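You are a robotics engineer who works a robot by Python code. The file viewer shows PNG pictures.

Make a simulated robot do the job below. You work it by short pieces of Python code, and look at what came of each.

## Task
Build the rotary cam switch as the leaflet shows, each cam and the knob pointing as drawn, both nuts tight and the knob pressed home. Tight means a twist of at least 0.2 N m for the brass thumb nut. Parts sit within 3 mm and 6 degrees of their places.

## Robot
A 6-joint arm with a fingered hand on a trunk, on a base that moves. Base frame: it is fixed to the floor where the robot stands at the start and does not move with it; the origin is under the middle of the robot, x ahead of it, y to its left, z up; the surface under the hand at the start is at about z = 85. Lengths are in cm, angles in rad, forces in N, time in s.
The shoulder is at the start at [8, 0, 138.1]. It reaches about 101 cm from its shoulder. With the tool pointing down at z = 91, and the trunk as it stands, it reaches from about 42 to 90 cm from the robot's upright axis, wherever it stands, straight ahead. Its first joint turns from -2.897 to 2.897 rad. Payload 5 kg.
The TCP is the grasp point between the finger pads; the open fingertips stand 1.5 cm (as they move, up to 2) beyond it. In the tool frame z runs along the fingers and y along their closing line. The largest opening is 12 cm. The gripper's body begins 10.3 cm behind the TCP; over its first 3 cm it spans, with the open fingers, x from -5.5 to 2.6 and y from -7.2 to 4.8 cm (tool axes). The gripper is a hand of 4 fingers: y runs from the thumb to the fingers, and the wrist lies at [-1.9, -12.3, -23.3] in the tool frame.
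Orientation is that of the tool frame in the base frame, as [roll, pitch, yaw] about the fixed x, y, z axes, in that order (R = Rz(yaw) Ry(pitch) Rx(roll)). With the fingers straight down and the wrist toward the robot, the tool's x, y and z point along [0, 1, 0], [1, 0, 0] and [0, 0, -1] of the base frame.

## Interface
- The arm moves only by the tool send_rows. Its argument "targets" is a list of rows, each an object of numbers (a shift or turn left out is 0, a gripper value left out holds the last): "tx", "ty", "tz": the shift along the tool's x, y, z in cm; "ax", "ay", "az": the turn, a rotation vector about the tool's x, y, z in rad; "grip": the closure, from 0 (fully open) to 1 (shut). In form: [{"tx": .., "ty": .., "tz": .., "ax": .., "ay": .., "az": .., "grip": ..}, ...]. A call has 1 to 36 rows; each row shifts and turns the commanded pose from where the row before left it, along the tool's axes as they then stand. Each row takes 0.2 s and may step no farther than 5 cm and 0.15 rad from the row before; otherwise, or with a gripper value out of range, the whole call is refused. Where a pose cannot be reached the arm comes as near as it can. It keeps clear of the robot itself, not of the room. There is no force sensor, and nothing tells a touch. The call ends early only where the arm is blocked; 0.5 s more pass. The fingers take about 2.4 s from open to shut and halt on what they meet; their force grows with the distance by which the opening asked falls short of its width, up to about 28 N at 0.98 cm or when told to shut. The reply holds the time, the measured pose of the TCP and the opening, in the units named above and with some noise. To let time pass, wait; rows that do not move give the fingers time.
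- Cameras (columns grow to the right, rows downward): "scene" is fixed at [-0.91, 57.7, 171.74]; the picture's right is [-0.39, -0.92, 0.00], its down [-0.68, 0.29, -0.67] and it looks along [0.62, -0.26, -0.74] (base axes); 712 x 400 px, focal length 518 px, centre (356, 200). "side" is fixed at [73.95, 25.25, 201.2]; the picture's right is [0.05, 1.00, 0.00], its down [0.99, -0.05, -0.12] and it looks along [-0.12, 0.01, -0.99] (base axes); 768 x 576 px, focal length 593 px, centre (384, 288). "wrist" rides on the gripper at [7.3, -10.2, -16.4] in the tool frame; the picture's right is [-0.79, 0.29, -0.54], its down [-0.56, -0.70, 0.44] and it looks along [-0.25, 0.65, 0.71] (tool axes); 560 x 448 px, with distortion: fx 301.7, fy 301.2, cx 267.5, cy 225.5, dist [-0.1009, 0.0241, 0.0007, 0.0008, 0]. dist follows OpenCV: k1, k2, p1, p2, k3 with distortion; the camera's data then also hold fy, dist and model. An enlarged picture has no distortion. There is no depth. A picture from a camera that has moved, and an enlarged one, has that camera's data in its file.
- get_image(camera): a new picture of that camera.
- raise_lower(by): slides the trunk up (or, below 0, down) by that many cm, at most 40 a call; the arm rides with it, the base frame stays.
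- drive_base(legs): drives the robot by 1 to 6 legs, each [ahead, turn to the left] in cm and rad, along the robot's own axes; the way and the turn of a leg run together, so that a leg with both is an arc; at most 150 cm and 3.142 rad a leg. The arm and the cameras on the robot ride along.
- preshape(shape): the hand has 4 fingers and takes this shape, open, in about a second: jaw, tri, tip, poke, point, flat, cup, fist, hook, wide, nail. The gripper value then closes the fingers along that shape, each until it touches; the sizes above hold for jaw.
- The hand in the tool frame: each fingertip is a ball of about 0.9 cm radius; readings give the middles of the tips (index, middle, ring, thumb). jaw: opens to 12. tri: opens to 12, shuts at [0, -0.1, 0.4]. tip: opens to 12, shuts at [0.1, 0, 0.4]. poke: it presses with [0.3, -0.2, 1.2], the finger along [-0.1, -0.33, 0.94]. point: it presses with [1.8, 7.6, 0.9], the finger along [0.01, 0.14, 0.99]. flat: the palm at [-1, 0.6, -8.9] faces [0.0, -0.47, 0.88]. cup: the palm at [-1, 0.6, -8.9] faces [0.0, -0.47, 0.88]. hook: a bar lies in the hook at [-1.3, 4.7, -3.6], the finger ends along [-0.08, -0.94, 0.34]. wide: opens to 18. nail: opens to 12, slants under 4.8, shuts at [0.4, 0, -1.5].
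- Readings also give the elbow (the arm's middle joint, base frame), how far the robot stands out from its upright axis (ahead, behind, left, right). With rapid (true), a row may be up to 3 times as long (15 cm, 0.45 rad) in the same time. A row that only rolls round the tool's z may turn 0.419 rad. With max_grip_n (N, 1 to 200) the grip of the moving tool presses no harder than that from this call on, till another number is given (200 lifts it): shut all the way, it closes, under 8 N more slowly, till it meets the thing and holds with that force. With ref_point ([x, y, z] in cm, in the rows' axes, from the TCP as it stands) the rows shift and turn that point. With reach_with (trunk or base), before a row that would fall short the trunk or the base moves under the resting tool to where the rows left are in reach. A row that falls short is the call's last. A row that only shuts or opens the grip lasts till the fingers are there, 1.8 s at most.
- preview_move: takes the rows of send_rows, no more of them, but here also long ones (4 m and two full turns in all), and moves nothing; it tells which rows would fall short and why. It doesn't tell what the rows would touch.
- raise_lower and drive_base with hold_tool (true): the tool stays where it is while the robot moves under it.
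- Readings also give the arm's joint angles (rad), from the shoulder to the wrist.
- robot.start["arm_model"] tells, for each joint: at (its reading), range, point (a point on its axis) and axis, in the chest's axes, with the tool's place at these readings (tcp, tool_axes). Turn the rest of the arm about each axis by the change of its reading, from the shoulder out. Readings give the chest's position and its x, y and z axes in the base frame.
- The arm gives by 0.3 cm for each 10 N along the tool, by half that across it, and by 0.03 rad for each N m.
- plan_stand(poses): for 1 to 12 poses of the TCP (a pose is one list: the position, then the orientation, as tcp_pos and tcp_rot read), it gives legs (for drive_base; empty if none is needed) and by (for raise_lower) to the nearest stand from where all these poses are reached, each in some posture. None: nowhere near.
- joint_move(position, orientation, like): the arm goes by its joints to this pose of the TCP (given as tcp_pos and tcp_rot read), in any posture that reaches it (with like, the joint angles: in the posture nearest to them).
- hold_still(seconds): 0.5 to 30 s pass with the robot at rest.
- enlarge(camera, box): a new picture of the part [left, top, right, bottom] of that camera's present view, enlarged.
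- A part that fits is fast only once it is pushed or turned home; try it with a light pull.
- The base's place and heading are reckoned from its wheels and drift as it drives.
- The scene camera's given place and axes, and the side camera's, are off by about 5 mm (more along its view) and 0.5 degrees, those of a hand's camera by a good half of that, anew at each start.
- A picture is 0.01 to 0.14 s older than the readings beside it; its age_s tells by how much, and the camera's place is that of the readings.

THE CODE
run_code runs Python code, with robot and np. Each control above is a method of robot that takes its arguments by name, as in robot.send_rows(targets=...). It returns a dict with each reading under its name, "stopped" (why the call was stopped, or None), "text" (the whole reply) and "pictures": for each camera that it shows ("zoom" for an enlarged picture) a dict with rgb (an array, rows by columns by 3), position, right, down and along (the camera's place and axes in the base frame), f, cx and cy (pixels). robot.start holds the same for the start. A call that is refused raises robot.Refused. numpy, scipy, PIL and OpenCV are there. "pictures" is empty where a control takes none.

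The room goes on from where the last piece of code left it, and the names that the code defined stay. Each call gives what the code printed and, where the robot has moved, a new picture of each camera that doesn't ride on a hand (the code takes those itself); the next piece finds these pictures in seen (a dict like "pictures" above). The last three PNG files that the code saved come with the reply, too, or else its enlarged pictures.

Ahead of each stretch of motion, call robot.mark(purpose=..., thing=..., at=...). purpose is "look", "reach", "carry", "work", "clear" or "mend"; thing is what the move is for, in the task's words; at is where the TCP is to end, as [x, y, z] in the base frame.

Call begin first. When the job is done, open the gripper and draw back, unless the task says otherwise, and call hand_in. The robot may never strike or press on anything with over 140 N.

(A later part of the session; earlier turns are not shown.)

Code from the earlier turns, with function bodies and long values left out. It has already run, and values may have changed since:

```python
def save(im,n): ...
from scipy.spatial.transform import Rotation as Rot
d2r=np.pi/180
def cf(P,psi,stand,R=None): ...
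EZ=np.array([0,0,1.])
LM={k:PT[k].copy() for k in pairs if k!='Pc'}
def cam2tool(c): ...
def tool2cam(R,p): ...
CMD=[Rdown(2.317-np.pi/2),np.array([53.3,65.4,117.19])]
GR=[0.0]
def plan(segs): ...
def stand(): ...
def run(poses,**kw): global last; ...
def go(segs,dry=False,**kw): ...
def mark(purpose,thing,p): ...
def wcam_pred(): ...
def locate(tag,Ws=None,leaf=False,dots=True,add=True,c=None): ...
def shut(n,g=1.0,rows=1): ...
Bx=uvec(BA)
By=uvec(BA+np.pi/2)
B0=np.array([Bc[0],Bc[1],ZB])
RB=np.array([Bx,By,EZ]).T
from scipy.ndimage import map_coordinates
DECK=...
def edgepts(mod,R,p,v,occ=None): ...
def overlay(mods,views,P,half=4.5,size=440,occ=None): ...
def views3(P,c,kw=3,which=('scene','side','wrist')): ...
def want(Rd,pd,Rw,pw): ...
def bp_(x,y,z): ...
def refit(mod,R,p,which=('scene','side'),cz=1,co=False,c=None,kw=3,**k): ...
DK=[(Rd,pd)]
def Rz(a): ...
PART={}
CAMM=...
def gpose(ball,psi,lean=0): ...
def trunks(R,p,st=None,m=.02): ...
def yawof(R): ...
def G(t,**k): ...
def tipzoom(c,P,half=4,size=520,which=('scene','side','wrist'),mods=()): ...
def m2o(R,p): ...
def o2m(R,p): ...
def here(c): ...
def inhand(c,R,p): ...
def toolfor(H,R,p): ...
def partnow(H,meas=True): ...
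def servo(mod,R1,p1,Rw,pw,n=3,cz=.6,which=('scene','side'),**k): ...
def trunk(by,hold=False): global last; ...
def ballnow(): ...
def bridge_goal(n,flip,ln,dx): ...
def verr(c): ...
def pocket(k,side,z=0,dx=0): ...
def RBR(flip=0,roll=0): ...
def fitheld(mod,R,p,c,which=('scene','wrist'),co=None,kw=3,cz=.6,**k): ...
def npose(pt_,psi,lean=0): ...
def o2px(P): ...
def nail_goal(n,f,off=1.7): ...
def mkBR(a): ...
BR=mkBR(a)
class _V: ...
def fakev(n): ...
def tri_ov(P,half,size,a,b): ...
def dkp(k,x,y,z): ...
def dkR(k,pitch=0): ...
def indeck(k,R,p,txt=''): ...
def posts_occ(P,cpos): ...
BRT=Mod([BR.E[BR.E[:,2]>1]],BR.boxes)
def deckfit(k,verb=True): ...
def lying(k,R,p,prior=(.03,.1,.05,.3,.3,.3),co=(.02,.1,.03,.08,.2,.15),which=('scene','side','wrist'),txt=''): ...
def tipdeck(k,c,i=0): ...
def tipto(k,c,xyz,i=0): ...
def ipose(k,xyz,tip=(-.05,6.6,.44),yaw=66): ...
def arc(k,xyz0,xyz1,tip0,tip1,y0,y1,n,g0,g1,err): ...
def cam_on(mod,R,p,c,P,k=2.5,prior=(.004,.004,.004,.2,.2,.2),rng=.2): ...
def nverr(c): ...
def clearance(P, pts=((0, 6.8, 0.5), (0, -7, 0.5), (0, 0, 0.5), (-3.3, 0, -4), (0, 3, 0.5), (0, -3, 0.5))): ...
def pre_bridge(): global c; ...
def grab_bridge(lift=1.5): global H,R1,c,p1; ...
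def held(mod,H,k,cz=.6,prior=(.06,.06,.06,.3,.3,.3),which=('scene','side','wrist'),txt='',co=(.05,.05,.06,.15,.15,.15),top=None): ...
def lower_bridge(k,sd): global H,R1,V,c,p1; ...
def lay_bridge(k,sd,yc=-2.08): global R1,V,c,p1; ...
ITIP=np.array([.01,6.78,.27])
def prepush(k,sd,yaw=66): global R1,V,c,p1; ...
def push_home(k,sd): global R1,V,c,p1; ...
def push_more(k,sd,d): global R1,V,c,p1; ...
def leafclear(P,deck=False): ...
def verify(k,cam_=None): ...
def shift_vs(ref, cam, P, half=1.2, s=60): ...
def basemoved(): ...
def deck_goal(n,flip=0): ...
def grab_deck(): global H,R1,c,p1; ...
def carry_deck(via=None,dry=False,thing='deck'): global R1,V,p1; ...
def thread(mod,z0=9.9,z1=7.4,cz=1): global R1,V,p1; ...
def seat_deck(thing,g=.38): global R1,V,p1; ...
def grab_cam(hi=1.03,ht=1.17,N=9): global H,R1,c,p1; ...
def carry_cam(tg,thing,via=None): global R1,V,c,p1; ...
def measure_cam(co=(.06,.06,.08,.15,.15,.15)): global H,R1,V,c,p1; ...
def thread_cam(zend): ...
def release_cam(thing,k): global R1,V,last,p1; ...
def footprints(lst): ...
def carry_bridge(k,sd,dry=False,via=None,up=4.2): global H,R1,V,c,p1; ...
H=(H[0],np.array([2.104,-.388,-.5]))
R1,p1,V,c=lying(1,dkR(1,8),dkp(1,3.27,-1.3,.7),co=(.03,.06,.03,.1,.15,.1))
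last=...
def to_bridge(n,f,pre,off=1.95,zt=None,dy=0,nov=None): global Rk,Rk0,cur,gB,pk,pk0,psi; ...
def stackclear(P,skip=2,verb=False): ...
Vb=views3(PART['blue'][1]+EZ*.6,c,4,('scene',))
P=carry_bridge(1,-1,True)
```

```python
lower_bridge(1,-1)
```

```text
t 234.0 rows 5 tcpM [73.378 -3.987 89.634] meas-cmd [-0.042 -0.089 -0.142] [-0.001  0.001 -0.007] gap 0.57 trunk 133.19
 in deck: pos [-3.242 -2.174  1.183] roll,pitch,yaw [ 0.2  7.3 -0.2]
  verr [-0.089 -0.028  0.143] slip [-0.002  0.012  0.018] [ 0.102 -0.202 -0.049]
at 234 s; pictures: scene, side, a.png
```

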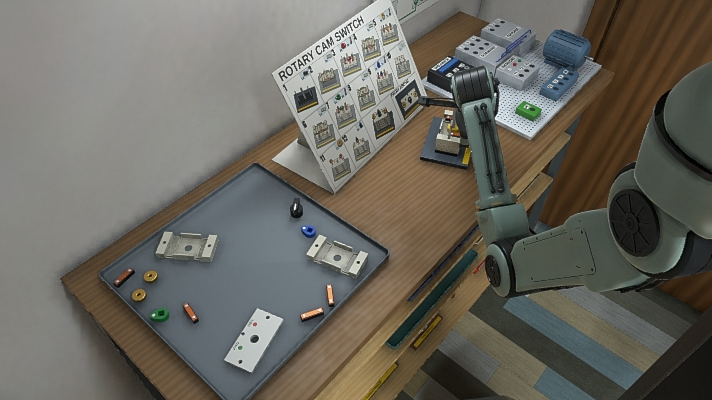

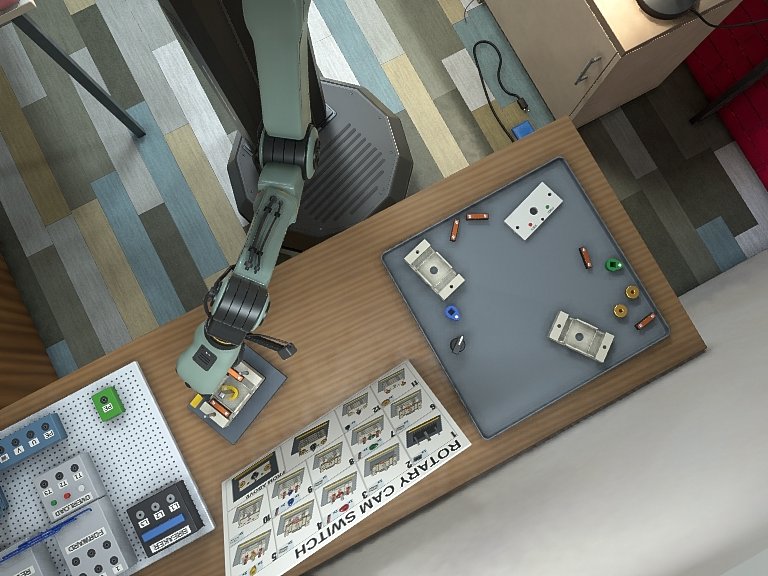

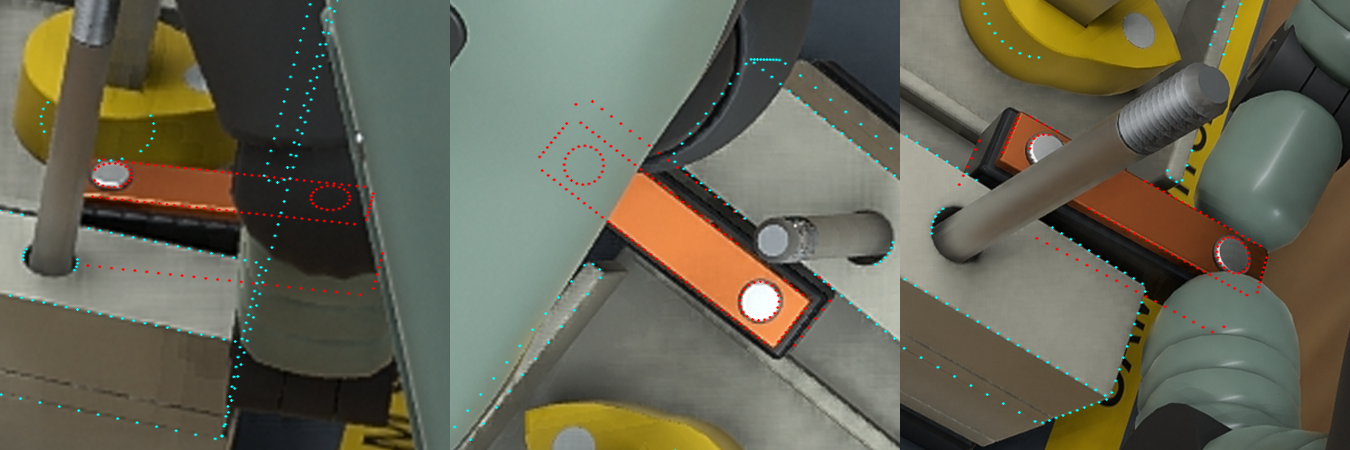

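```python
def lay_bridge(k,sd,yc=-2.08):
    global R1,p1,V,c
    deckfit(k);indeck(k,R1,p1)
    go([dict(**want(R1,p1,dkR(k,7),dkp(k,sd*3.275,yc,.79)),n=2)])
    mark('clear','contact bridge',o2m(*CMD)[1]-By*2)
    run([(CMD[0],CMD[1],.82)],max_grip_n=20)
    deckfit(k);findlying(k,sd,yc)
def findlying(k,sd,yc):
    global R1,p1,V,c
    c=cam_on(DECK,*DK[k],wcam_pred(),dkp(k,0,0,1));V=views3(dkp(k,sd*3.27,yc+.6,1.3),c,4);best=[]
    for y in np.arange(yc-.3,.2,.1):
        pit=np.arctan2(.41,y+2.2+2.28)/d2r if y<-.1 else 0
        R,p=dkR(k,pit),dkp(k,sd*3.27,y,.41+2.2*np.sin(pit*d2r));tot=0
        for v in V:
            E,uv,t=edgepts(BRT,R,p,v,posts_occ)
            if len(E)==0:continue
            s=v.p['f']/np.linalg.norm(p-v.cam[1]);Gd=v.grad(round(max(.08*s,1),1));cc=[uv[:,1],uv[:,0]];nx,ny=-t[:,1],t[:,0]
            a,b,c_=[map_coordinates(g,cc,order=1) for g in Gd];tot+=(a*nx*nx+2*b*nx*ny+c_*ny*ny).sum()*max(.08*s,1)
        best.append((tot,y,R,p))
    b=max(best,key=lambda b:b[0]);print('scan y',round(b[1],2))
    R1,p1,V,c=lying(k,b[2],b[3],co=(.02,.04,.02,.06,.08,.06))
    save(overlay([(BR,R1,p1),(DECK,*DK[k])],V,p1+EZ*.6,3.2,420,occ=posts_occ),'a.png')
lay_bridge(1,-1,-2.13)
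```

```text
deck in base frame: pos [0.052 0.044 1.805] rpy deg [-0.16 -0.05  0.41]
 in deck: pos [-3.242 -2.169  1.173] roll,pitch,yaw [ 0.2  7.3 -0.2]
t 234.6 rows 2 tcpM [73.377 -3.896 89.414] meas-cmd [-0.049 -0.046  0.029] [0.006 0.004 0.001] gap 0.57 trunk 133.19
t 236.1 rows 1 tcpM [73.367 -3.906 89.394] meas-cmd [-0.059 -0.056  0.009] [ 0.006  0.004 -0.001] gap 2.26 trunk 133.19
deck in base frame: pos [0.052 0.047 1.801] rpy deg [-0.09 -0.02  0.41]
scan y -1.63
 in deck: pos [-3.249 -1.659  0.712] roll,pitch,yaw [-0.7  8.  -0.6]
at 238 s; pictures: scene, side, a.png
```

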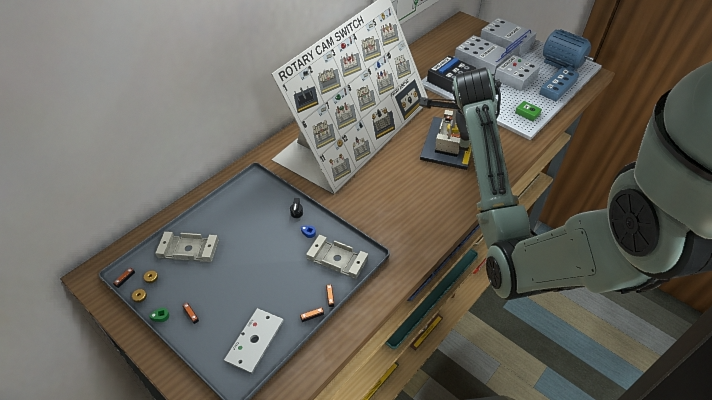

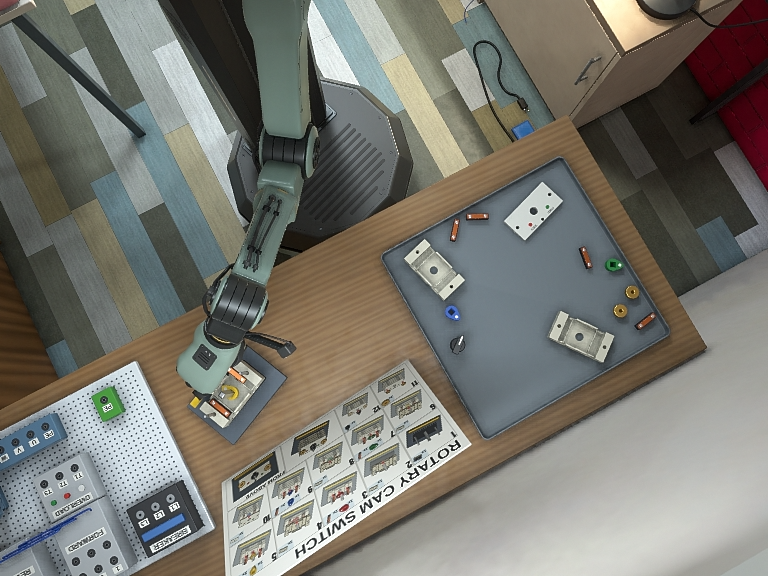

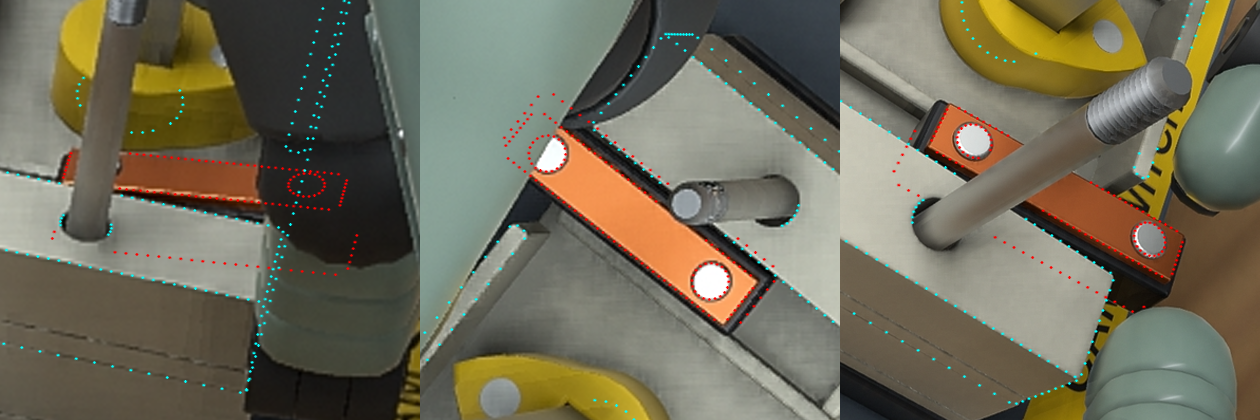

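```python
for yaw in(66,75,80,85,90):
    t1=ipose(1,(-3.1,-5.95,1.7),ITIP,yaw);Ro,po=m2o(*t1);o=cf(po,0,stand(),Ro);print(yaw,o['ok'],trunks(*t1))
print(ITIP)
save(np.zeros((8,8,3),'u1'),'a.png')
```

```text
66 0.17828161347266525 (126, 156)
75 0.13105139007467836 (128, 156)
80 0.10487644616391201 (129, 156)
85 0.07915520648650509 (130, 156)
90 0.05420812342249137 (132, 156)
[0.01 6.78 0.27]
at 238 s; pictures: a.png
```

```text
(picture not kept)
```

```python
def prepush(k,sd,yaw=None):
    global R1,p1,V,c
    yaw=yaw or (66 if sd>0 else 82)
    err=nverr(c);Rc,pc=o2m(*CMD);x=2.98 if sd>0 else -3.1
    t1=ipose(k,(x,-5.95,1.8),(.02,6.6,.4),yaw);mark('reach','contact bridge',t1[1])
    n=12 if yaw<70 else 14
    segs=[dict(R=Rc,p=pc-By*2.4+EZ*.5,n=3,ramp=1),dict(R=Rc,p=pc-By*3.4+EZ*1.9,n=3,ov=1),dict(R=t1[0],p=t1[1]-err,ov=3,n=n,ramp=2.5),dict(g=0,ov=n-1,n=8,ramp=1)]
    P=plan(segs)
    for w in(lambda g:2.1,lambda g:2.1+4.7*(1-g/.82)):
        print([float((Rz(yawof(DK[k][0])).T@(o2m(R,p)[1]+o2m(R,p)[0]@np.array([0,w(g),0])-DK[k][1])).round(1)[1]) for R,p,g in P])
    go(segs);print(last['fingertips'])
    R1,p1,V,c=lying(k,R1,p1,co=(.02,.03,.02,.05,.1,.05));print(tipdeck(k,c),nverr(c))
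    save(tipzoom(c,dkp(k,sd*3.2,-3.5,1.3),half=4,size=450,mods=[(BR,R1,p1)]),'a.png')
def push_home(k,sd,ye=-3.23):
    global R1,p1,V,c
    x=2.98 if sd>0 else -3.08
    mark('work','contact bridge',tipto(k,c,(x,-3.2,1.6))['p'])
    go([dict(**tipto(k,c,(x+sd*.12,-5.3,1.85)),n=2),dict(**tipto(k,c,(x+sd*.05,-3.9,1.72)),n=4,ramp=1,ov=1),dict(**tipto(k,c,(x,ye,1.6)),n=3,ramp=1,ov=1)])
    deckfit(k)
    R1,p1,V,c=lying(k,dkR(k,1),dkp(k,sd*3.27,-.02,.45),co=(.03,.06,.03,.1,.2,.15));print(tipdeck(k,c),nverr(c),last['fingertips'][0])
    save(overlay([(BR,R1,p1),(DECK,*DK[k])],V,p1+EZ*.6-By*.5,3.6,420,occ=posts_occ),'a.png')
prepush(1,-1)
```

```text
[-4.9, -6.1, -7.0, -7.6, -8.0, -8.1, -8.3, -8.4, -8.6, -8.8, -9.1, -9.3, -9.6, -10.0, -10.2, -10.2]
[-4.9, -6.1, -7.0, -7.6, -7.8, -7.6, -7.3, -6.8, -6.3, -5.7, -5.3, -5.2, -5.3, -5.4, -5.5, -5.6]
t 241.3 rows 16 tcpM [67.592 -9.263 90.823] meas-cmd [ 0.137  0.147 -0.035] [ 0.003  0.002 -0.005] gap 11.77 trunk 133.19
[[0.02, 6.73, 0.43], [-1.1, -0.53, -5.56], [-3.39, -0.75, -6.57], [-0.02, -6.98, 0.26]]
 in deck: pos [-3.244 -1.642  0.721] roll,pitch,yaw [-0.9  7.8 -0.5]
[-2.997 -5.699  1.821] [-0.059  0.008  0.293]
at 241 s; pictures: scene, side, a.png
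```

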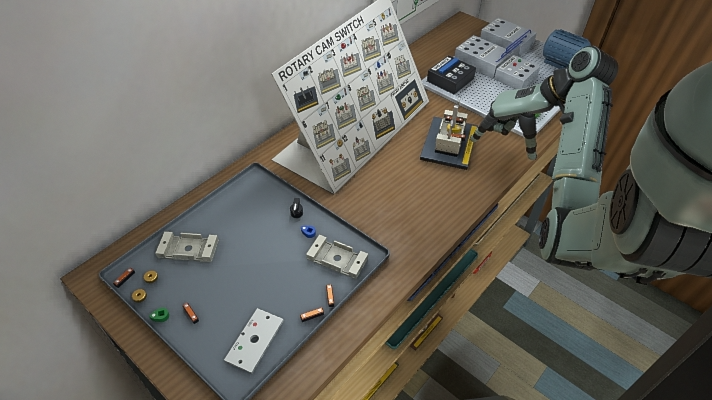

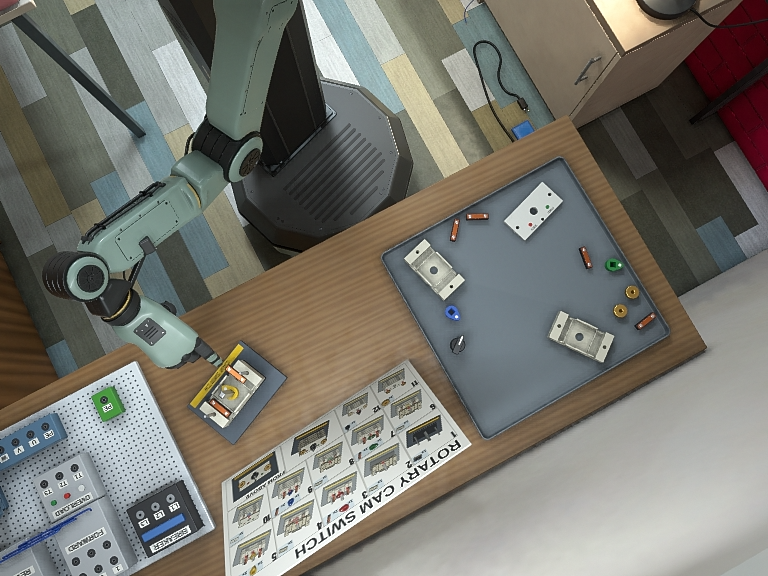

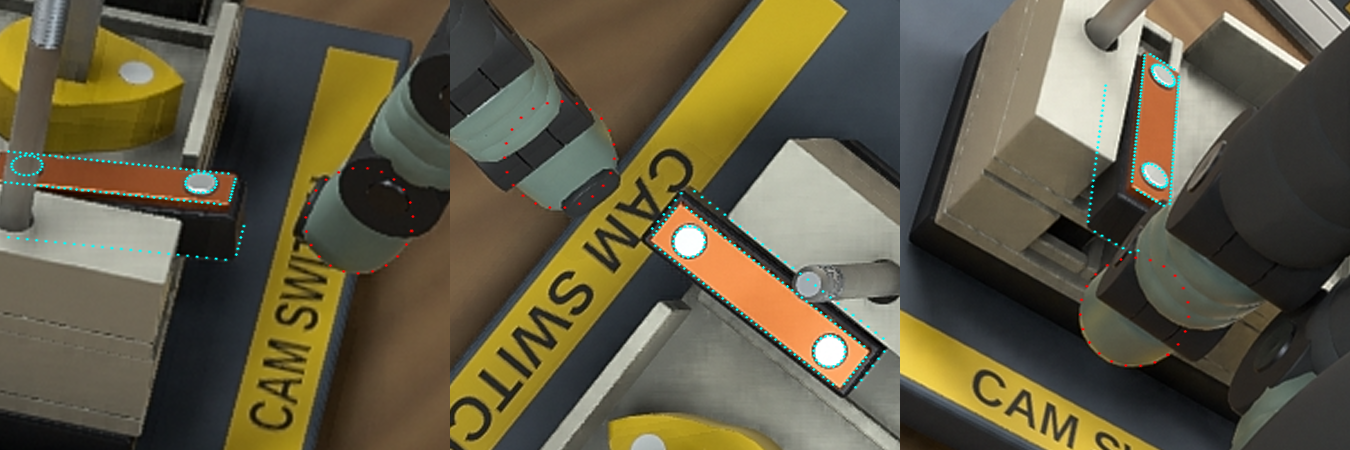

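```python
push_home(1,-1,-3.19)
```

```text
t 243.1 rows 7 tcpM [69.028 -7.429 90.737] meas-cmd [0.003 0.024 0.1  ] [ 0.003  0.002 -0.005] gap 11.27 trunk 133.19
deck in base frame: pos [0.053 0.052 1.799] rpy deg [-0.   -0.02  0.44]
 in deck: pos [-3.252 -0.114  0.616] roll,pitch,yaw [-0.6  5.  -0.5]
[-3.06  -3.143  1.471] [-0.007  0.025  0.123] [0.02, 6.73, 0.43]
at 249 s; pictures: scene, side, a.png
```

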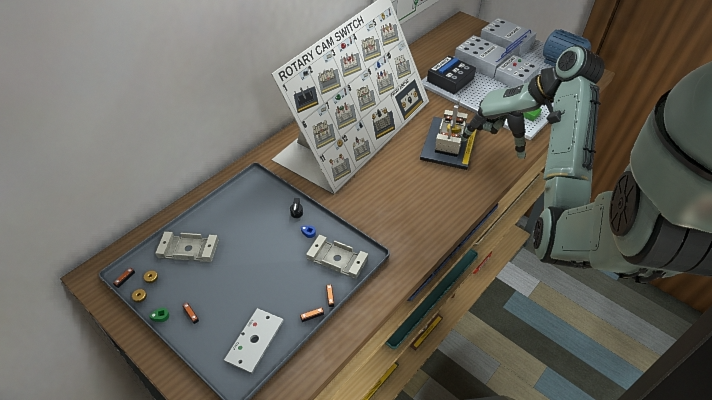

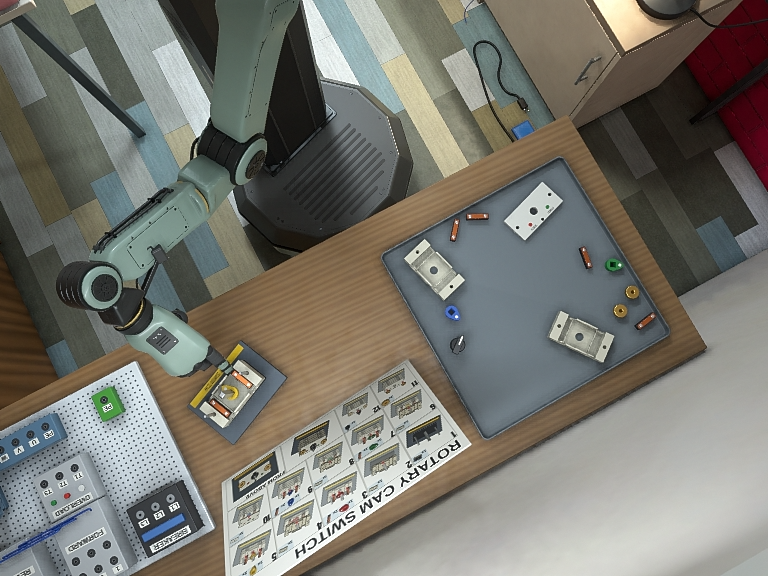

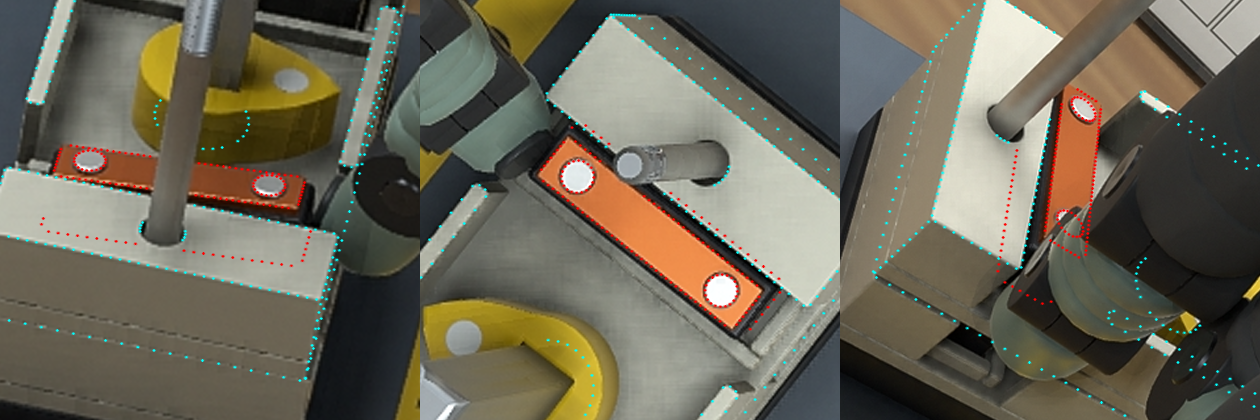

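```python
print(last['fingertips'],last['text'][-600:])
save(tipzoom(c,dkp(1,-3.1,-2.6,1.4),half=2.2,size=520,mods=[(BR,R1,p1),(DECK,*DK[1])]),'a.png')
```

```text
[[0.02, 6.73, 0.43], [-1.1, -0.53, -5.56], [-3.39, -0.75, -6.57], [-0.02, -6.98, 0.26]] t: 243.1
tcp_pos: [68.16, -8.18, 91.2]
tcp_rot: [-3.14, -0.002, 2.274]
finger_gap: 11.27
shape: nail
fingertips: [[0.02, 6.73, 0.43], [-1.1, -0.53, -5.56], [-3.39, -0.75, -6.57], [-0.02, -6.98, 0.26]]
joint angles: [1.365, 0.511, 0.0, 1.621, 0.656, -1.878, -1.033]
elbow: [34.8, 0.16, 99.84]
joints allow a turn about the tool's z of: [2.443, -0.349]
trunk travel left (down, up): [-61.0, 23.0]
robot x, y, heading: [9.73, 8.44, 0.746]
stands out: [39.3, 29.6, 33.8, 58.5]
chest position: [10.08, 8.29, 133.19]
chest axes: [[0.7347, 0.6784, 0.0], [-0.6784, 0.7347, 0.0002], [0.0001, -0.0001, 1.0]]
at 252 s; pictures: a.png
```

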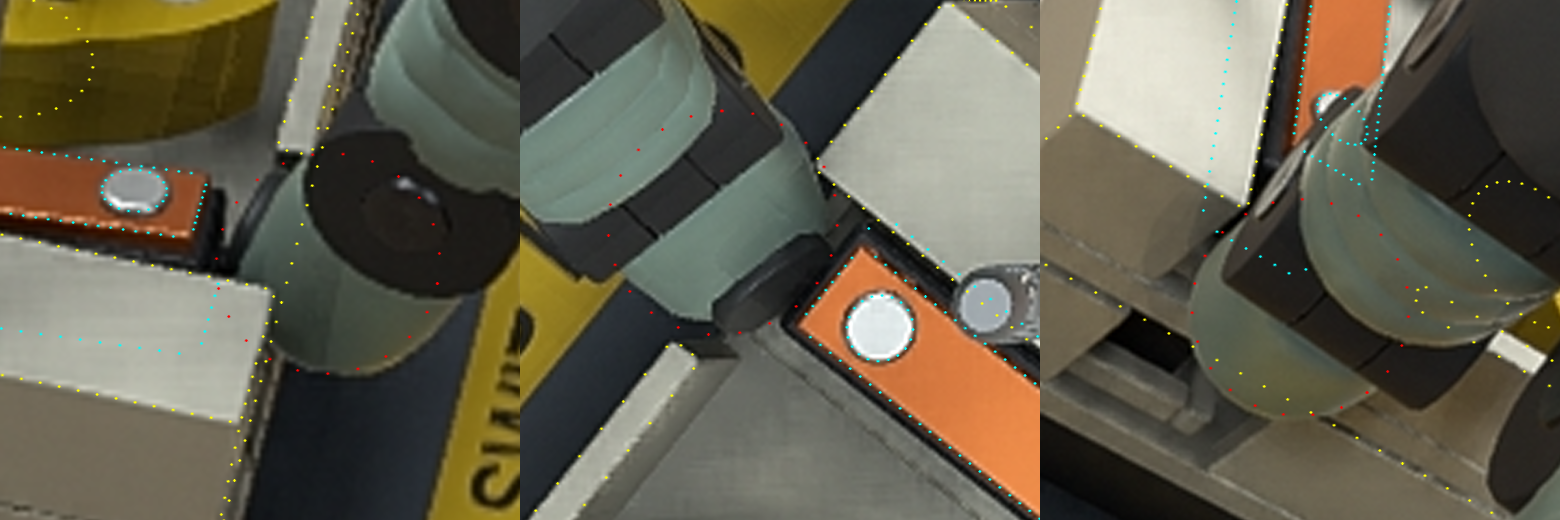

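```python
def push_more(k,sd,d,dx=0,dz=-.05):
    global R1,p1,V,c
    Rc,pc=o2m(*CMD);go([dict(R=Rc,p=pc+By*d+Bx*dx+EZ*dz,n=1)])
    R1,p1,V,c=lying(k,dkR(k,1),dkp(k,sd*3.27,.02,.42),co=(.03,.06,.03,.1,.2,.15));print(tipdeck(k,c),nverr(c),last['fingertips'][0])
    save(overlay([(BR,R1,p1),(DECK,*DK[k])],V,p1+EZ*.6-By*.5,3.6,420,occ=posts_occ),'a.png')
push_more(1,-1,.2,.04,.2)
```

```text
t 254.6 rows 1 tcpM [69.158 -7.397 90.878] meas-cmd [-0.03  -0.069  0.041] [ 0.003  0.002 -0.005] gap 11.27 trunk 133.19
 in deck: pos [-3.294  0.071  0.426] roll,pitch,yaw [ 0.9 -0.2 -0.1]
[-2.992 -2.976  1.7  ] [-0.    -0.027  0.141] [0.02, 6.73, 0.43]
at 258 s; pictures: scene, side, a.png
```

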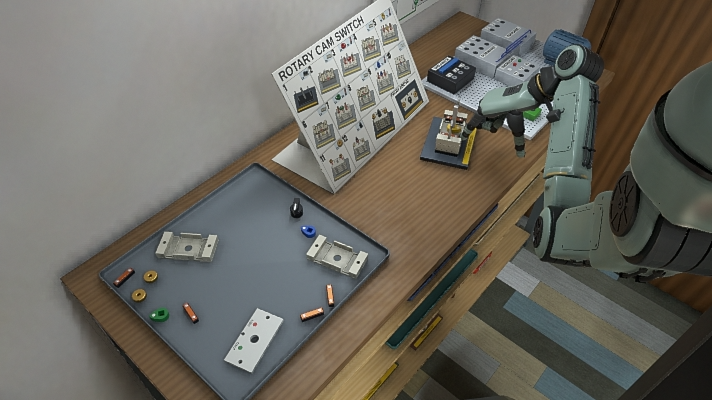

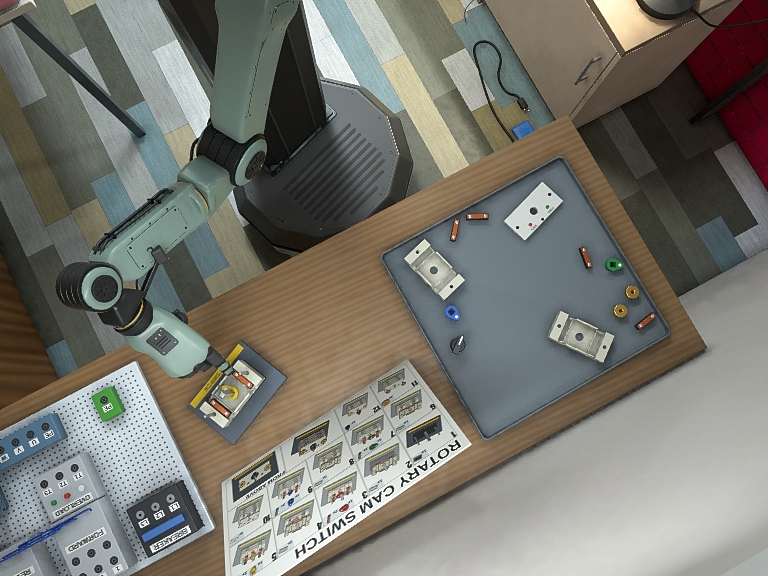

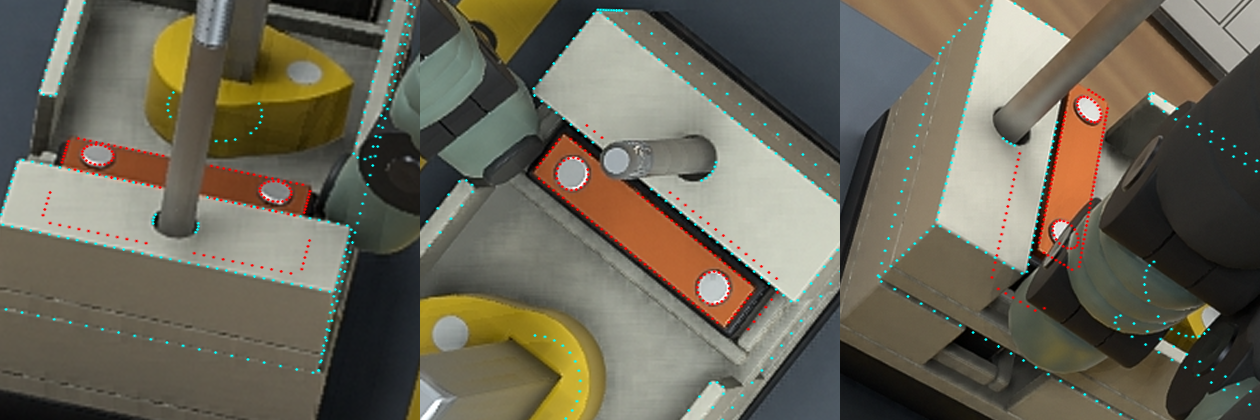

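```python
for n in('D1','D3'):
    for f in(0,1):
        Rg,pg,Rk,pk=deck_goal(n,f);print(n,f,round(yawof(Rg@np.array([[0,1,0],[1,0,0],[0,0,-1]]))/d2r),pg.round(1),trunks(Rg,pg,m=.0),trunks(Rg,pg+EZ*12,m=.0))
for n,ps in(('green',18),('blue',-23),('blue',-40),('blue',-55)):
    t=gpose(PART[n][1]+EZ*1.1,ps*d2r,10*d2r);print(n,ps,trunks(*t),trunks(t[0],t[1]+EZ*6))
for ps in(-16,74,49):
    print('place',ps,trunks(*gpose(bp_(0,0,11.5),ps*d2r,10*d2r)),trunks(*gpose(bp_(0,0,6),ps*d2r,10*d2r)))
st=stand()
Rg,pg,Rk,pk=deck_goal('D1',1)
for f in(0,1):
  Rg,pg,Rk,pk=deck_goal('D1',f)
  print(f,[[round(cf(m2o(Rg,pg+EZ*dz)[1],0,(*st[:3],z),m2o(Rg,pg)[0])['ok'],3) for dz in(0,3,8,12)] for z in(133,136,138,140,142)])
save(np.zeros((8,8,3),'u1'),'a.png')
```

```text
D1 0 131 [56.3 36.  86.8] (144, 156) (156, 156)
D1 1 -49 [57.  36.6 86.8] (137, 156) (149, 156)
D3 0 152 [70.8 63.3 86.8] None None
D3 1 -28 [71.2 64.2 86.8] (100, 138) (109, 150)
green 18 (101, 156) (107, 156)
blue -23 (120, 156) (126, 156)
blue -40 (124, 156) (130, 156)
blue -55 (130, 156) (136, 156)
place -16 (120, 156) (115, 156)
place 74 (136, 146) (131, 141)
place 49 (130, 156) (124, 153)
0 [[np.float64(-0.225), np.float64(-0.279), np.float64(-0.36), np.float64(-0.416)], [np.float64(-0.167), np.float64(-0.225), np.float64(-0.313), np.float64(-0.375)], [np.float64(-0.127), np.float64(-0.187), np.float64(-0.279), np.float64(-0.345)], [np.float64(-0.086), np.float64(-0.147), np.float64(-0.243), np.float64(-0.312)], [np.float64(-0.043), np.float64(-0.107), np.float64(-0.206), np.float64(-0.278)]]
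1 [[np.float64(-0.073), np.float64(-0.132), np.float64(-0.225), np.float64(-0.291)], [np.float64(-0.011), np.float64(-0.073), np.float64(-0.17), np.float64(-0.242)], [np.float64(0.031), np.float64(-0.032), np.float64(-0.132), np.float64(-0.207)], [np.float64(0.074), np.float64(0.01), np.float64(-0.092), np.float64(-0.17)], [np.float64(0.117), np.float64(0.053), np.float64(-0.052), np.float64(-0.132)]]
at 258 s; pictures: a.png
```

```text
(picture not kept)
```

```python
Rc,pc=o2m(*CMD);Rg,pg,Rk,pk=deck_goal('D1',1)
sv=(CMD[0].copy(),CMD[1].copy());st=stand()
for tz in(144,146):
    CMD[0],CMD[1]=m2o(Rc,pc-By*3+EZ*(tz-133.2))
    segs=[dict(R=Rg,p=[pg[0],pg[1],(pc+EZ*(tz-133.2))[2]],g=.33,ramp=4),dict(p=[pg[0],pg[1],pg[2]+5.5],R=Rg,ov=13,n=11),dict(R=Rg,p=pg+EZ*2.8,ov=2,n=4)]
    P=plan(segs);print(tz,[round(float(cf(p,0,(*st[:3],tz),R)['ok']),2) for R,p,g in P],stackclear(P,0),leafclear(P));print([o2m(R,p)[1].round(1).tolist() for R,p,g in P])
CMD[0],CMD[1]=sv
save(np.zeros((8,8,3),'u1'),'a.png')
```

```text
144 [0.1, 0.11, 0.14, 0.17, 0.21, 0.27, 0.33, 0.33, 0.32, 0.34, 0.36, 0.3, 0.22, 0.15, 0.09, 0.06, 0.07, 0.09, 0.1] 4.8 12.2
[[67.1, -9.1, 101.6], [66.8, -7.8, 101.6], [66.3, -5.6, 101.6], [65.7, -2.5, 101.6], [64.9, 1.1, 101.4], [64.1, 4.6, 100.8], [63.3, 8.2, 99.7], [62.5, 11.7, 98.6], [61.7, 15.3, 97.5], [60.9, 18.9, 96.4], [60.2, 22.4, 95.3], [59.4, 26.0, 94.3], [58.6, 29.5, 93.2], [57.9, 32.6, 92.6], [57.4, 34.9, 92.3], [57.1, 36.2, 92.0], [57.0, 36.6, 91.0], [57.0, 36.6, 90.0], [57.0, 36.6, 89.6]]
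146 [0.1, 0.11, 0.14, 0.17, 0.21, 0.27, 0.34, 0.35, 0.34, 0.36, 0.4, 0.34, 0.27, 0.19, 0.13, 0.1, 0.11, 0.14, 0.14] 6.6 12.3
[[67.1, -9.1, 103.6], [66.8, -7.8, 103.6], [66.3, -5.6, 103.6], [65.7, -2.5, 103.6], [64.9, 1.1, 103.4], [64.1, 4.6, 102.6], [63.3, 8.2, 101.3], [62.5, 11.7, 100.0], [61.7, 15.3, 98.7], [60.9, 18.9, 97.3], [60.2, 22.4, 96.0], [59.4, 26.0, 94.7], [58.6, 29.5, 93.4], [57.9, 32.6, 92.6], [57.4, 34.9, 92.3], [57.1, 36.2, 92.0], [57.0, 36.6, 91.0], [57.0, 36.6, 90.0], [57.0, 36.6, 89.6]]
at 258 s; pictures: a.png
```

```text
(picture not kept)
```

```python
Rc,pc=o2m(*CMD);mark('clear','contact bridge',pc-By*3+EZ*10.8)
go([dict(R=Rc,p=pc-By*3,n=4,ramp=1.5)]);trunk(10.8)
r=robot.preshape(shape='tri');last=r;GR[0]=0
verify(1)
cur='D1';Rg,pg,Rk,pk=deck_goal('D1',1);Rc,pc=o2m(*CMD)
segs=[dict(R=Rg,p=[pg[0],pg[1],pc[2]],g=.33,ramp=4),dict(p=[pg[0],pg[1],pg[2]+5.5],R=Rg,ov=13,n=11),dict(R=Rg,p=pg+EZ*2.8,ov=2,n=4)]
mark('reach','deck',pg);go(segs,max_grip_n=20)
c=locate('D1pre');print(nverr(c))
save(tipzoom(c,pk+EZ*2,half=8,size=520,mods=[(DECK,Rk,pk)],which=('scene','wrist')),'b.png')
```

```text
t 260.0 rows 4 tcpM [67.117 -9.661 90.892] meas-cmd [-0.104 -0.067  0.055] [ 0.004  0.    -0.006] gap 11.27 trunk 133.19
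t 262.2 trunk [10.1, 8.28, 143.93] meas-cmd [ 0.056 -0.077 -0.055] [ 0.003  0.002 -0.005] None
deck in base frame: pos [0.051 0.051 1.802] rpy deg [-0.01  0.03  0.42]
 in deck: pos [-3.312  0.065  0.423] roll,pitch,yaw [ 1.9  0.1 -0.1]
 in deck: pos [3.307 0.052 0.394] roll,pitch,yaw [-2.1  0.1 -0.2]
t 271.4 rows 19 tcpM [57.151 36.662 89.767] meas-cmd [0.129 0.02  0.126] [-0.003 -0.    -0.007] gap 8.28 trunk 143.92
D1pre 3 err px 0.02 tool(vision)-cmd [ 0.007 -0.017  0.147] [ 0.    -0.003 -0.005]
[ 0.007 -0.017  0.147]
at 271 s; pictures: scene, side, a.png, b.png
```

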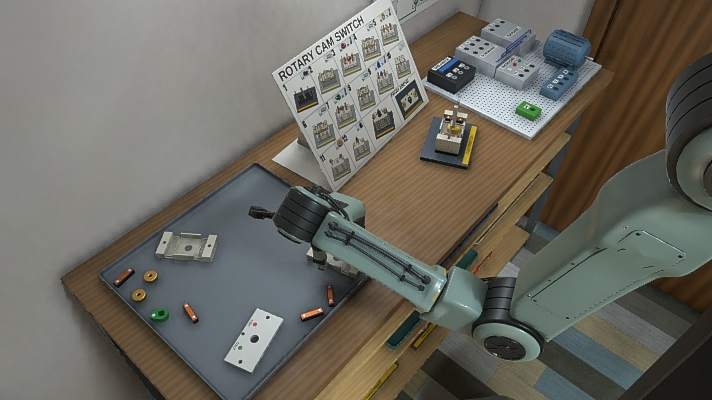

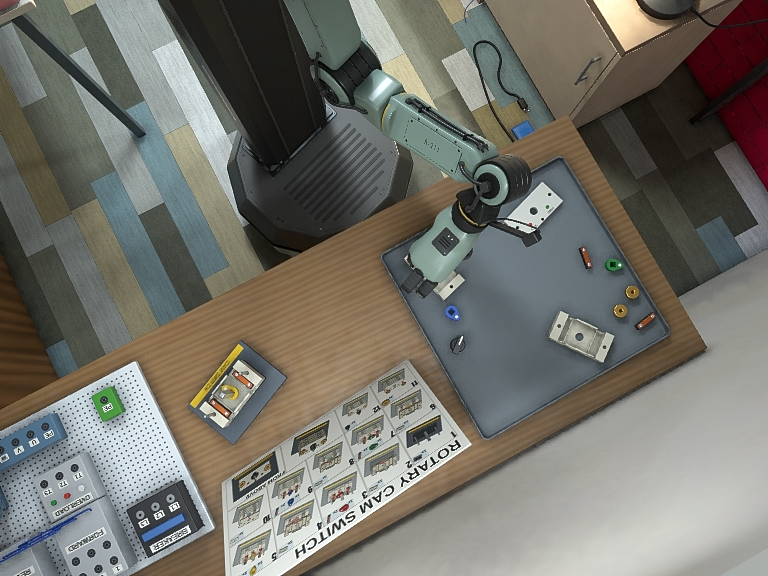

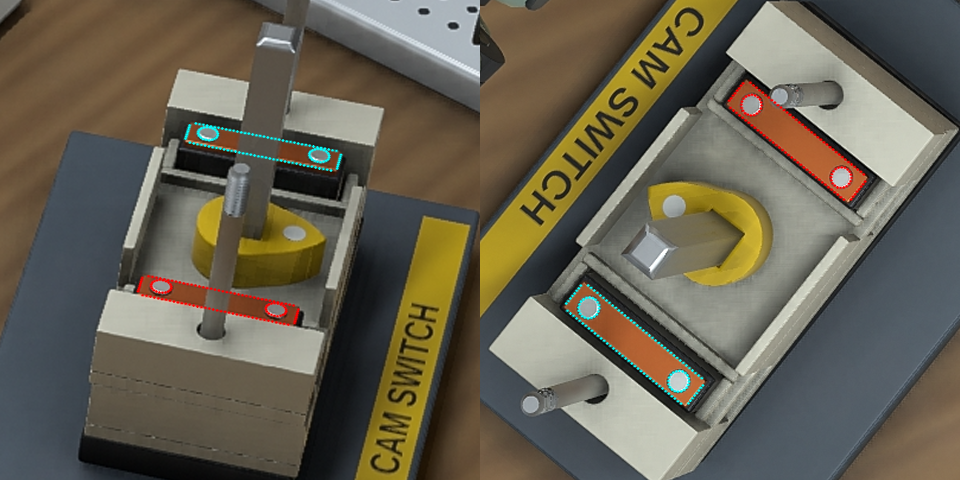

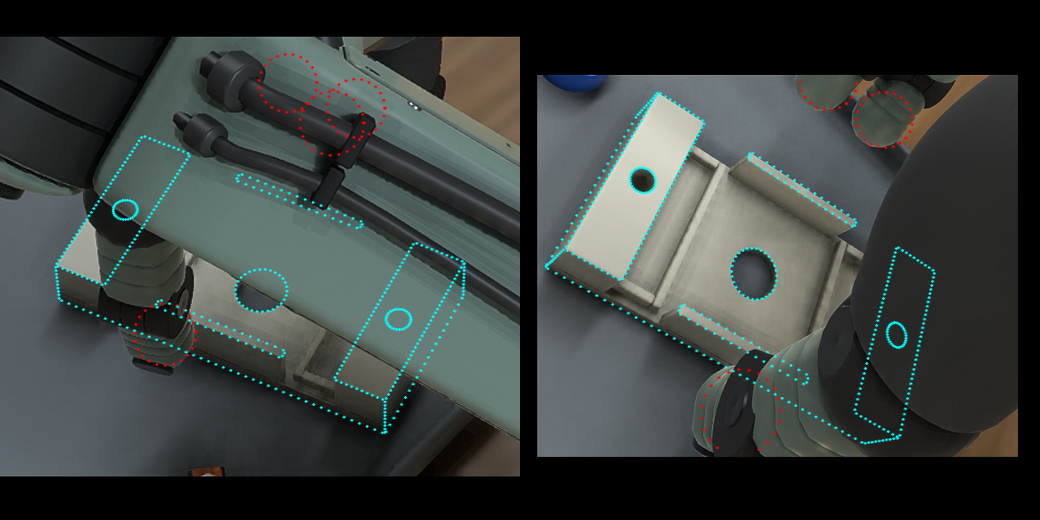

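```python
def cam_shift(err):
    Rc,pc=o2m(*CMD);return tool2cam(Rc,pc+err)
def grab_deck():
    global c,H,R1,p1
    err=nverr(c);Dv=cam2tool(c)[0]@o2m(*CMD)[0].T;go([dict(R=Rg,p=pg+EZ*.08-err,v=1.2,ramp=2)])
    r=shut(12);print(r['fingertips'])
    for k in(cur+'a',cur+'b'):LM.pop(k,None)
    Rc,pc=o2m(*CMD);r=go([dict(R=Rc,p=pc+EZ*2,n=3,ramp=1)])
    Rc,pc=o2m(*CMD);c=tool2cam(Dv@Rc,pc+err)
    R1,p1,V=fitheld(DECK,Rk,pk+EZ*2,c,which=('wrist',),kw=2.5,cz=1,co=(.02,.02,.03,.2,.2,.05),prior=(.02,.02,.1,.3,.3,.1))
    H=inhand(c,R1,p1);print(p1-pk,Rot.from_matrix(Rk.T@R1).as_rotvec()/d2r,'H',H[1])
    save(overlay([(DECK,R1,p1)],V,p1+EZ,6.5,400),'a.png')
grab_deck()
```

```text
t 272.6 rows 5 tcpM [57.041 36.717 86.891] meas-cmd [0.027 0.059 0.118] [-0.001 -0.002 -0.007] gap 8.28 trunk 143.92
t 274.9 rows 1 tcpM [57.051 36.707 86.881] meas-cmd [0.037 0.049 0.108] [-0.001 -0.003 -0.005] gap 4.9 trunk 143.92
[[1.11, 3.21, 0.51], [-1.05, 3.11, 0.39], [-3.29, -0.77, -7.31], [-0.04, -3.81, 0.28]]
t 275.8 rows 3 tcpM [56.972 36.591 88.865] meas-cmd [-0.044 -0.065  0.092] [-0.001 -0.003 -0.005] gap 4.92 trunk 143.92
fit n [239] med 0.23 sd [0.002 0.002 0.001 0.007 0.01  0.018]
[-0.192  0.239  1.839] [-0.663  0.615  0.94 ] H [-0.494 -0.307  1.989]
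at 276 s; pictures: scene, side, a.png
```

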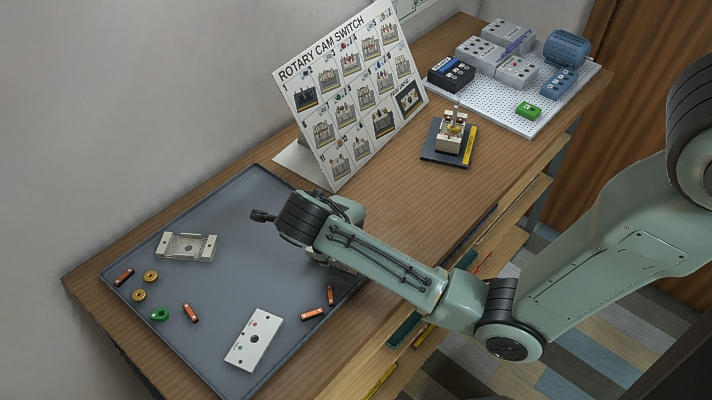

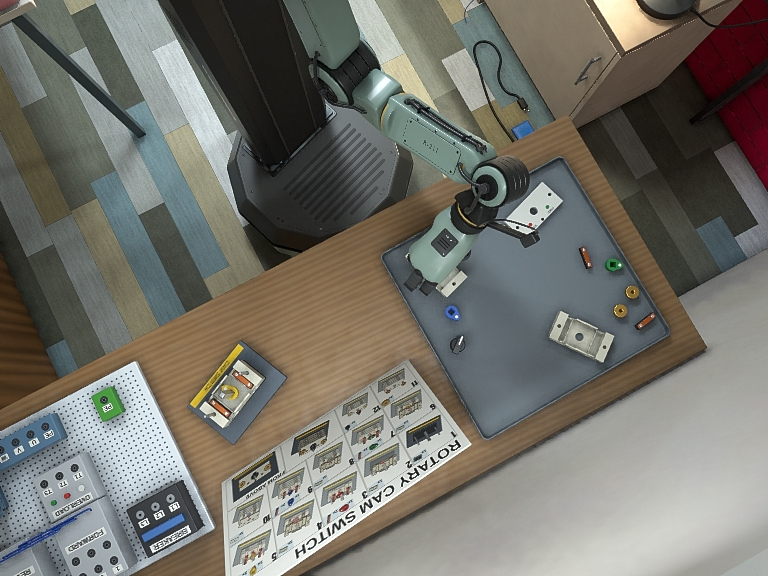

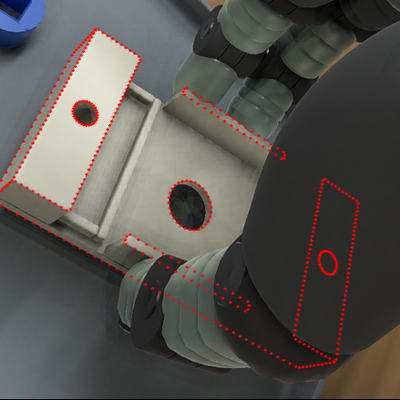

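```python
th=toolfor(H,RB,bp_(0,0,10.45));th=(th[0],th[1]-np.array([-.1,-.05,0]));Rc,pc=o2m(*CMD)
print(yawof(th[0]@np.array([[0,1,0],[1,0,0],[0,0,-1]]))/d2r,th[1])
segs=[dict(R=Rc,p=pc+EZ*2.5,n=4,ramp=2),dict(R=th[0],p=[th[1][0],th[1][1],pc[2]+2.5],ov=3,ramp=4)]
n=len(plan([dict(segs[1],ov=0)]));segs+=[dict(R=th[0],p=th[1]+EZ*.4,ov=n-2,n=n-8),G(th,ov=-2,n=4)]
segs[-1]['ov']=-0
segs[-1]=G(th,n=4,ov=0)
P=go(segs,dry=True);print('leaf',leafclear(P,True),[(RB.T@(o2m(R,p)[1]+R@H[1]-B0)).round(1).tolist() for R,p,g in P]);print([round(float(cf(p,0,stand(),R)['ok']),2) for R,p,g in P])
save(np.zeros((8,8,3),'u1'),'a.png')
```

```text
47.76968106225575 [78.288 -1.999 99.509]
rows 23 margin,elbow (np.float64(0.10250632442020224), np.float64(103.51268618727158)) max step 3.3489618759758226 0.12063073227187739
leaf 8.1 [[-42.3, 15.2, 0.0], [-41.9, 15.0, 1.0], [-40.7, 14.6, 1.9], [-38.9, 13.9, 2.4], [-36.2, 12.9, 3.1], [-33.2, 11.8, 4.2], [-30.2, 10.7, 5.4], [-27.1, 9.6, 6.5], [-24.1, 8.5, 7.7], [-21.1, 7.4, 8.8], [-18.0, 6.4, 9.9], [-15.0, 5.3, 10.6], [-12.0, 4.2, 10.8], [-9.0, 3.2, 10.8], [-6.0, 2.2, 10.9], [-3.3, 1.3, 10.9], [-1.5, 0.6, 10.9], [-0.3, 0.2, 10.9], [0.0, 0.1, 10.9], [0.0, 0.1, 10.8], [0.0, 0.1, 10.7], [0.0, 0.1, 10.5], [0.0, 0.1, 10.5]]
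[0.11, 0.1, 0.12, 0.17, 0.25, 0.32, 0.39, 0.43, 0.45, 0.44, 0.42, 0.39, 0.37, 0.35, 0.33, 0.31, 0.3, 0.3, 0.3, 0.3, 0.3, 0.3, 0.3]
at 276 s; pictures: a.png
```

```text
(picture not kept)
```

```python
segs[-1]=G(th,n=4,ov=-0);segs[-1]['ov']=3
P=plan(segs);print([(RB.T@(o2m(R,p)[1]+R@H[1]-B0)).round(1).tolist() for R,p,g in P[-8:]])
mark('carry','deck',th[1]-EZ*(10.45-3.6));go(segs);R1,p1=partnow(H,False)
R1,p1,V=refit(DECK,R1,p1,co=dict(rng=(.02,.02,.02,.2,.2,.2),n=6))
save(overlay([(DECK,R1,p1)],V,p1+EZ,6.5,400),'a.png')
```

```text
[[-12.0, 4.2, 10.8], [-9.0, 3.2, 10.8], [-6.0, 2.2, 10.9], [-3.3, 1.3, 10.9], [-1.5, 0.6, 10.8], [-0.3, 0.2, 10.7], [0.0, 0.1, 10.5], [0.0, 0.1, 10.5]]
t 280.3 rows 20 tcpM [78.155 -1.996 99.49 ] meas-cmd [-0.133  0.005 -0.019] [ 0.001 -0.001 -0.008] gap 4.92 trunk 143.92
fit n [393, 186] med 0.35 sd [0.001 0.001 0.001 0.003 0.003 0.003]
 in base frame: pos [-0.027 -0.059 10.691] rpy deg [ 0.05  0.34 -0.74]
at 280 s; pictures: scene, side, a.png
```

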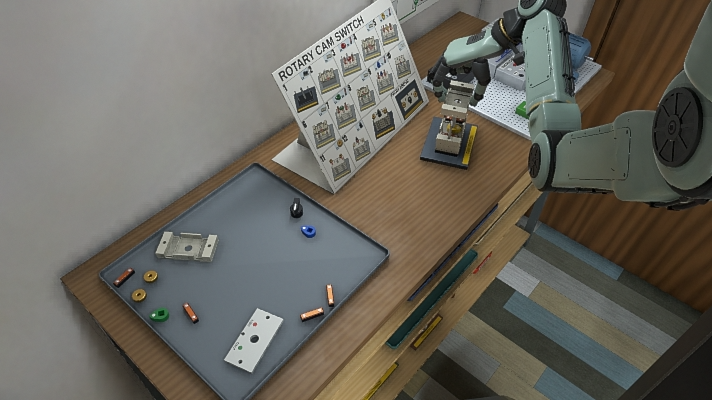

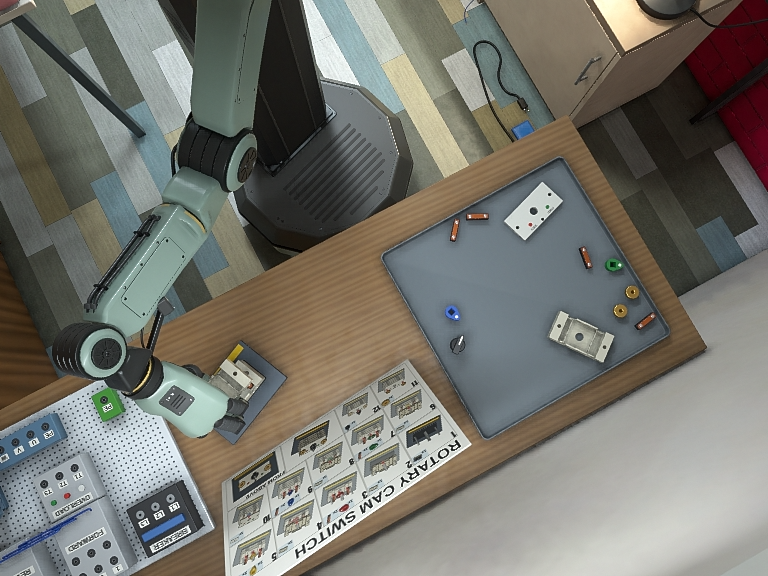

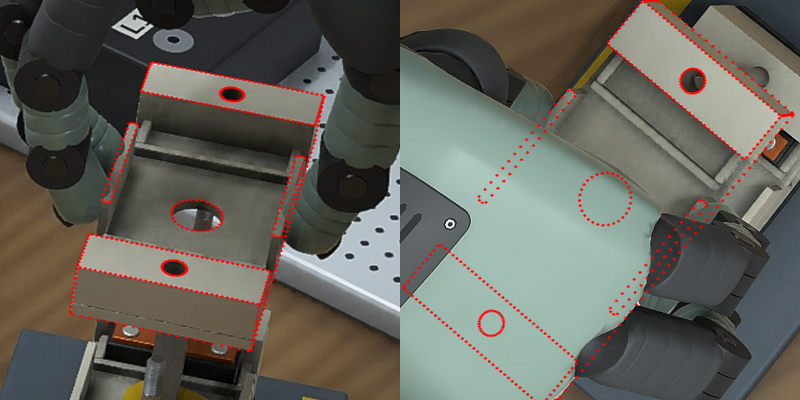

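```python
thread(DECK)
```

```text
t 281.1 rows 3 tcpM [78.357 -2.061 98.758] meas-cmd [ 0.022 -0.097  0.043] [ 0.004 -0.003 -0.004] gap 4.92 trunk 143.92
fit n [399, 191] med 0.34 sd [0.001 0.001 0.001 0.003 0.003 0.003]
 in base frame: pos [0.005 0.041 9.908] rpy deg [ 0.11 -0.06  0.19]
t 283.0 rows 7 tcpM [78.209 -2.138 96.273] meas-cmd [-0.101 -0.146  0.066] [ 0.    -0.001 -0.007] gap 4.92 trunk 143.92
fit n [399, 184] med 0.37 sd [0.001 0.001 0.001 0.003 0.003 0.004]
 in base frame: pos [-0.063 -0.032  7.396] rpy deg [-0.28 -0.04 -0.18]
at 283 s; pictures: scene, side, a.png
```

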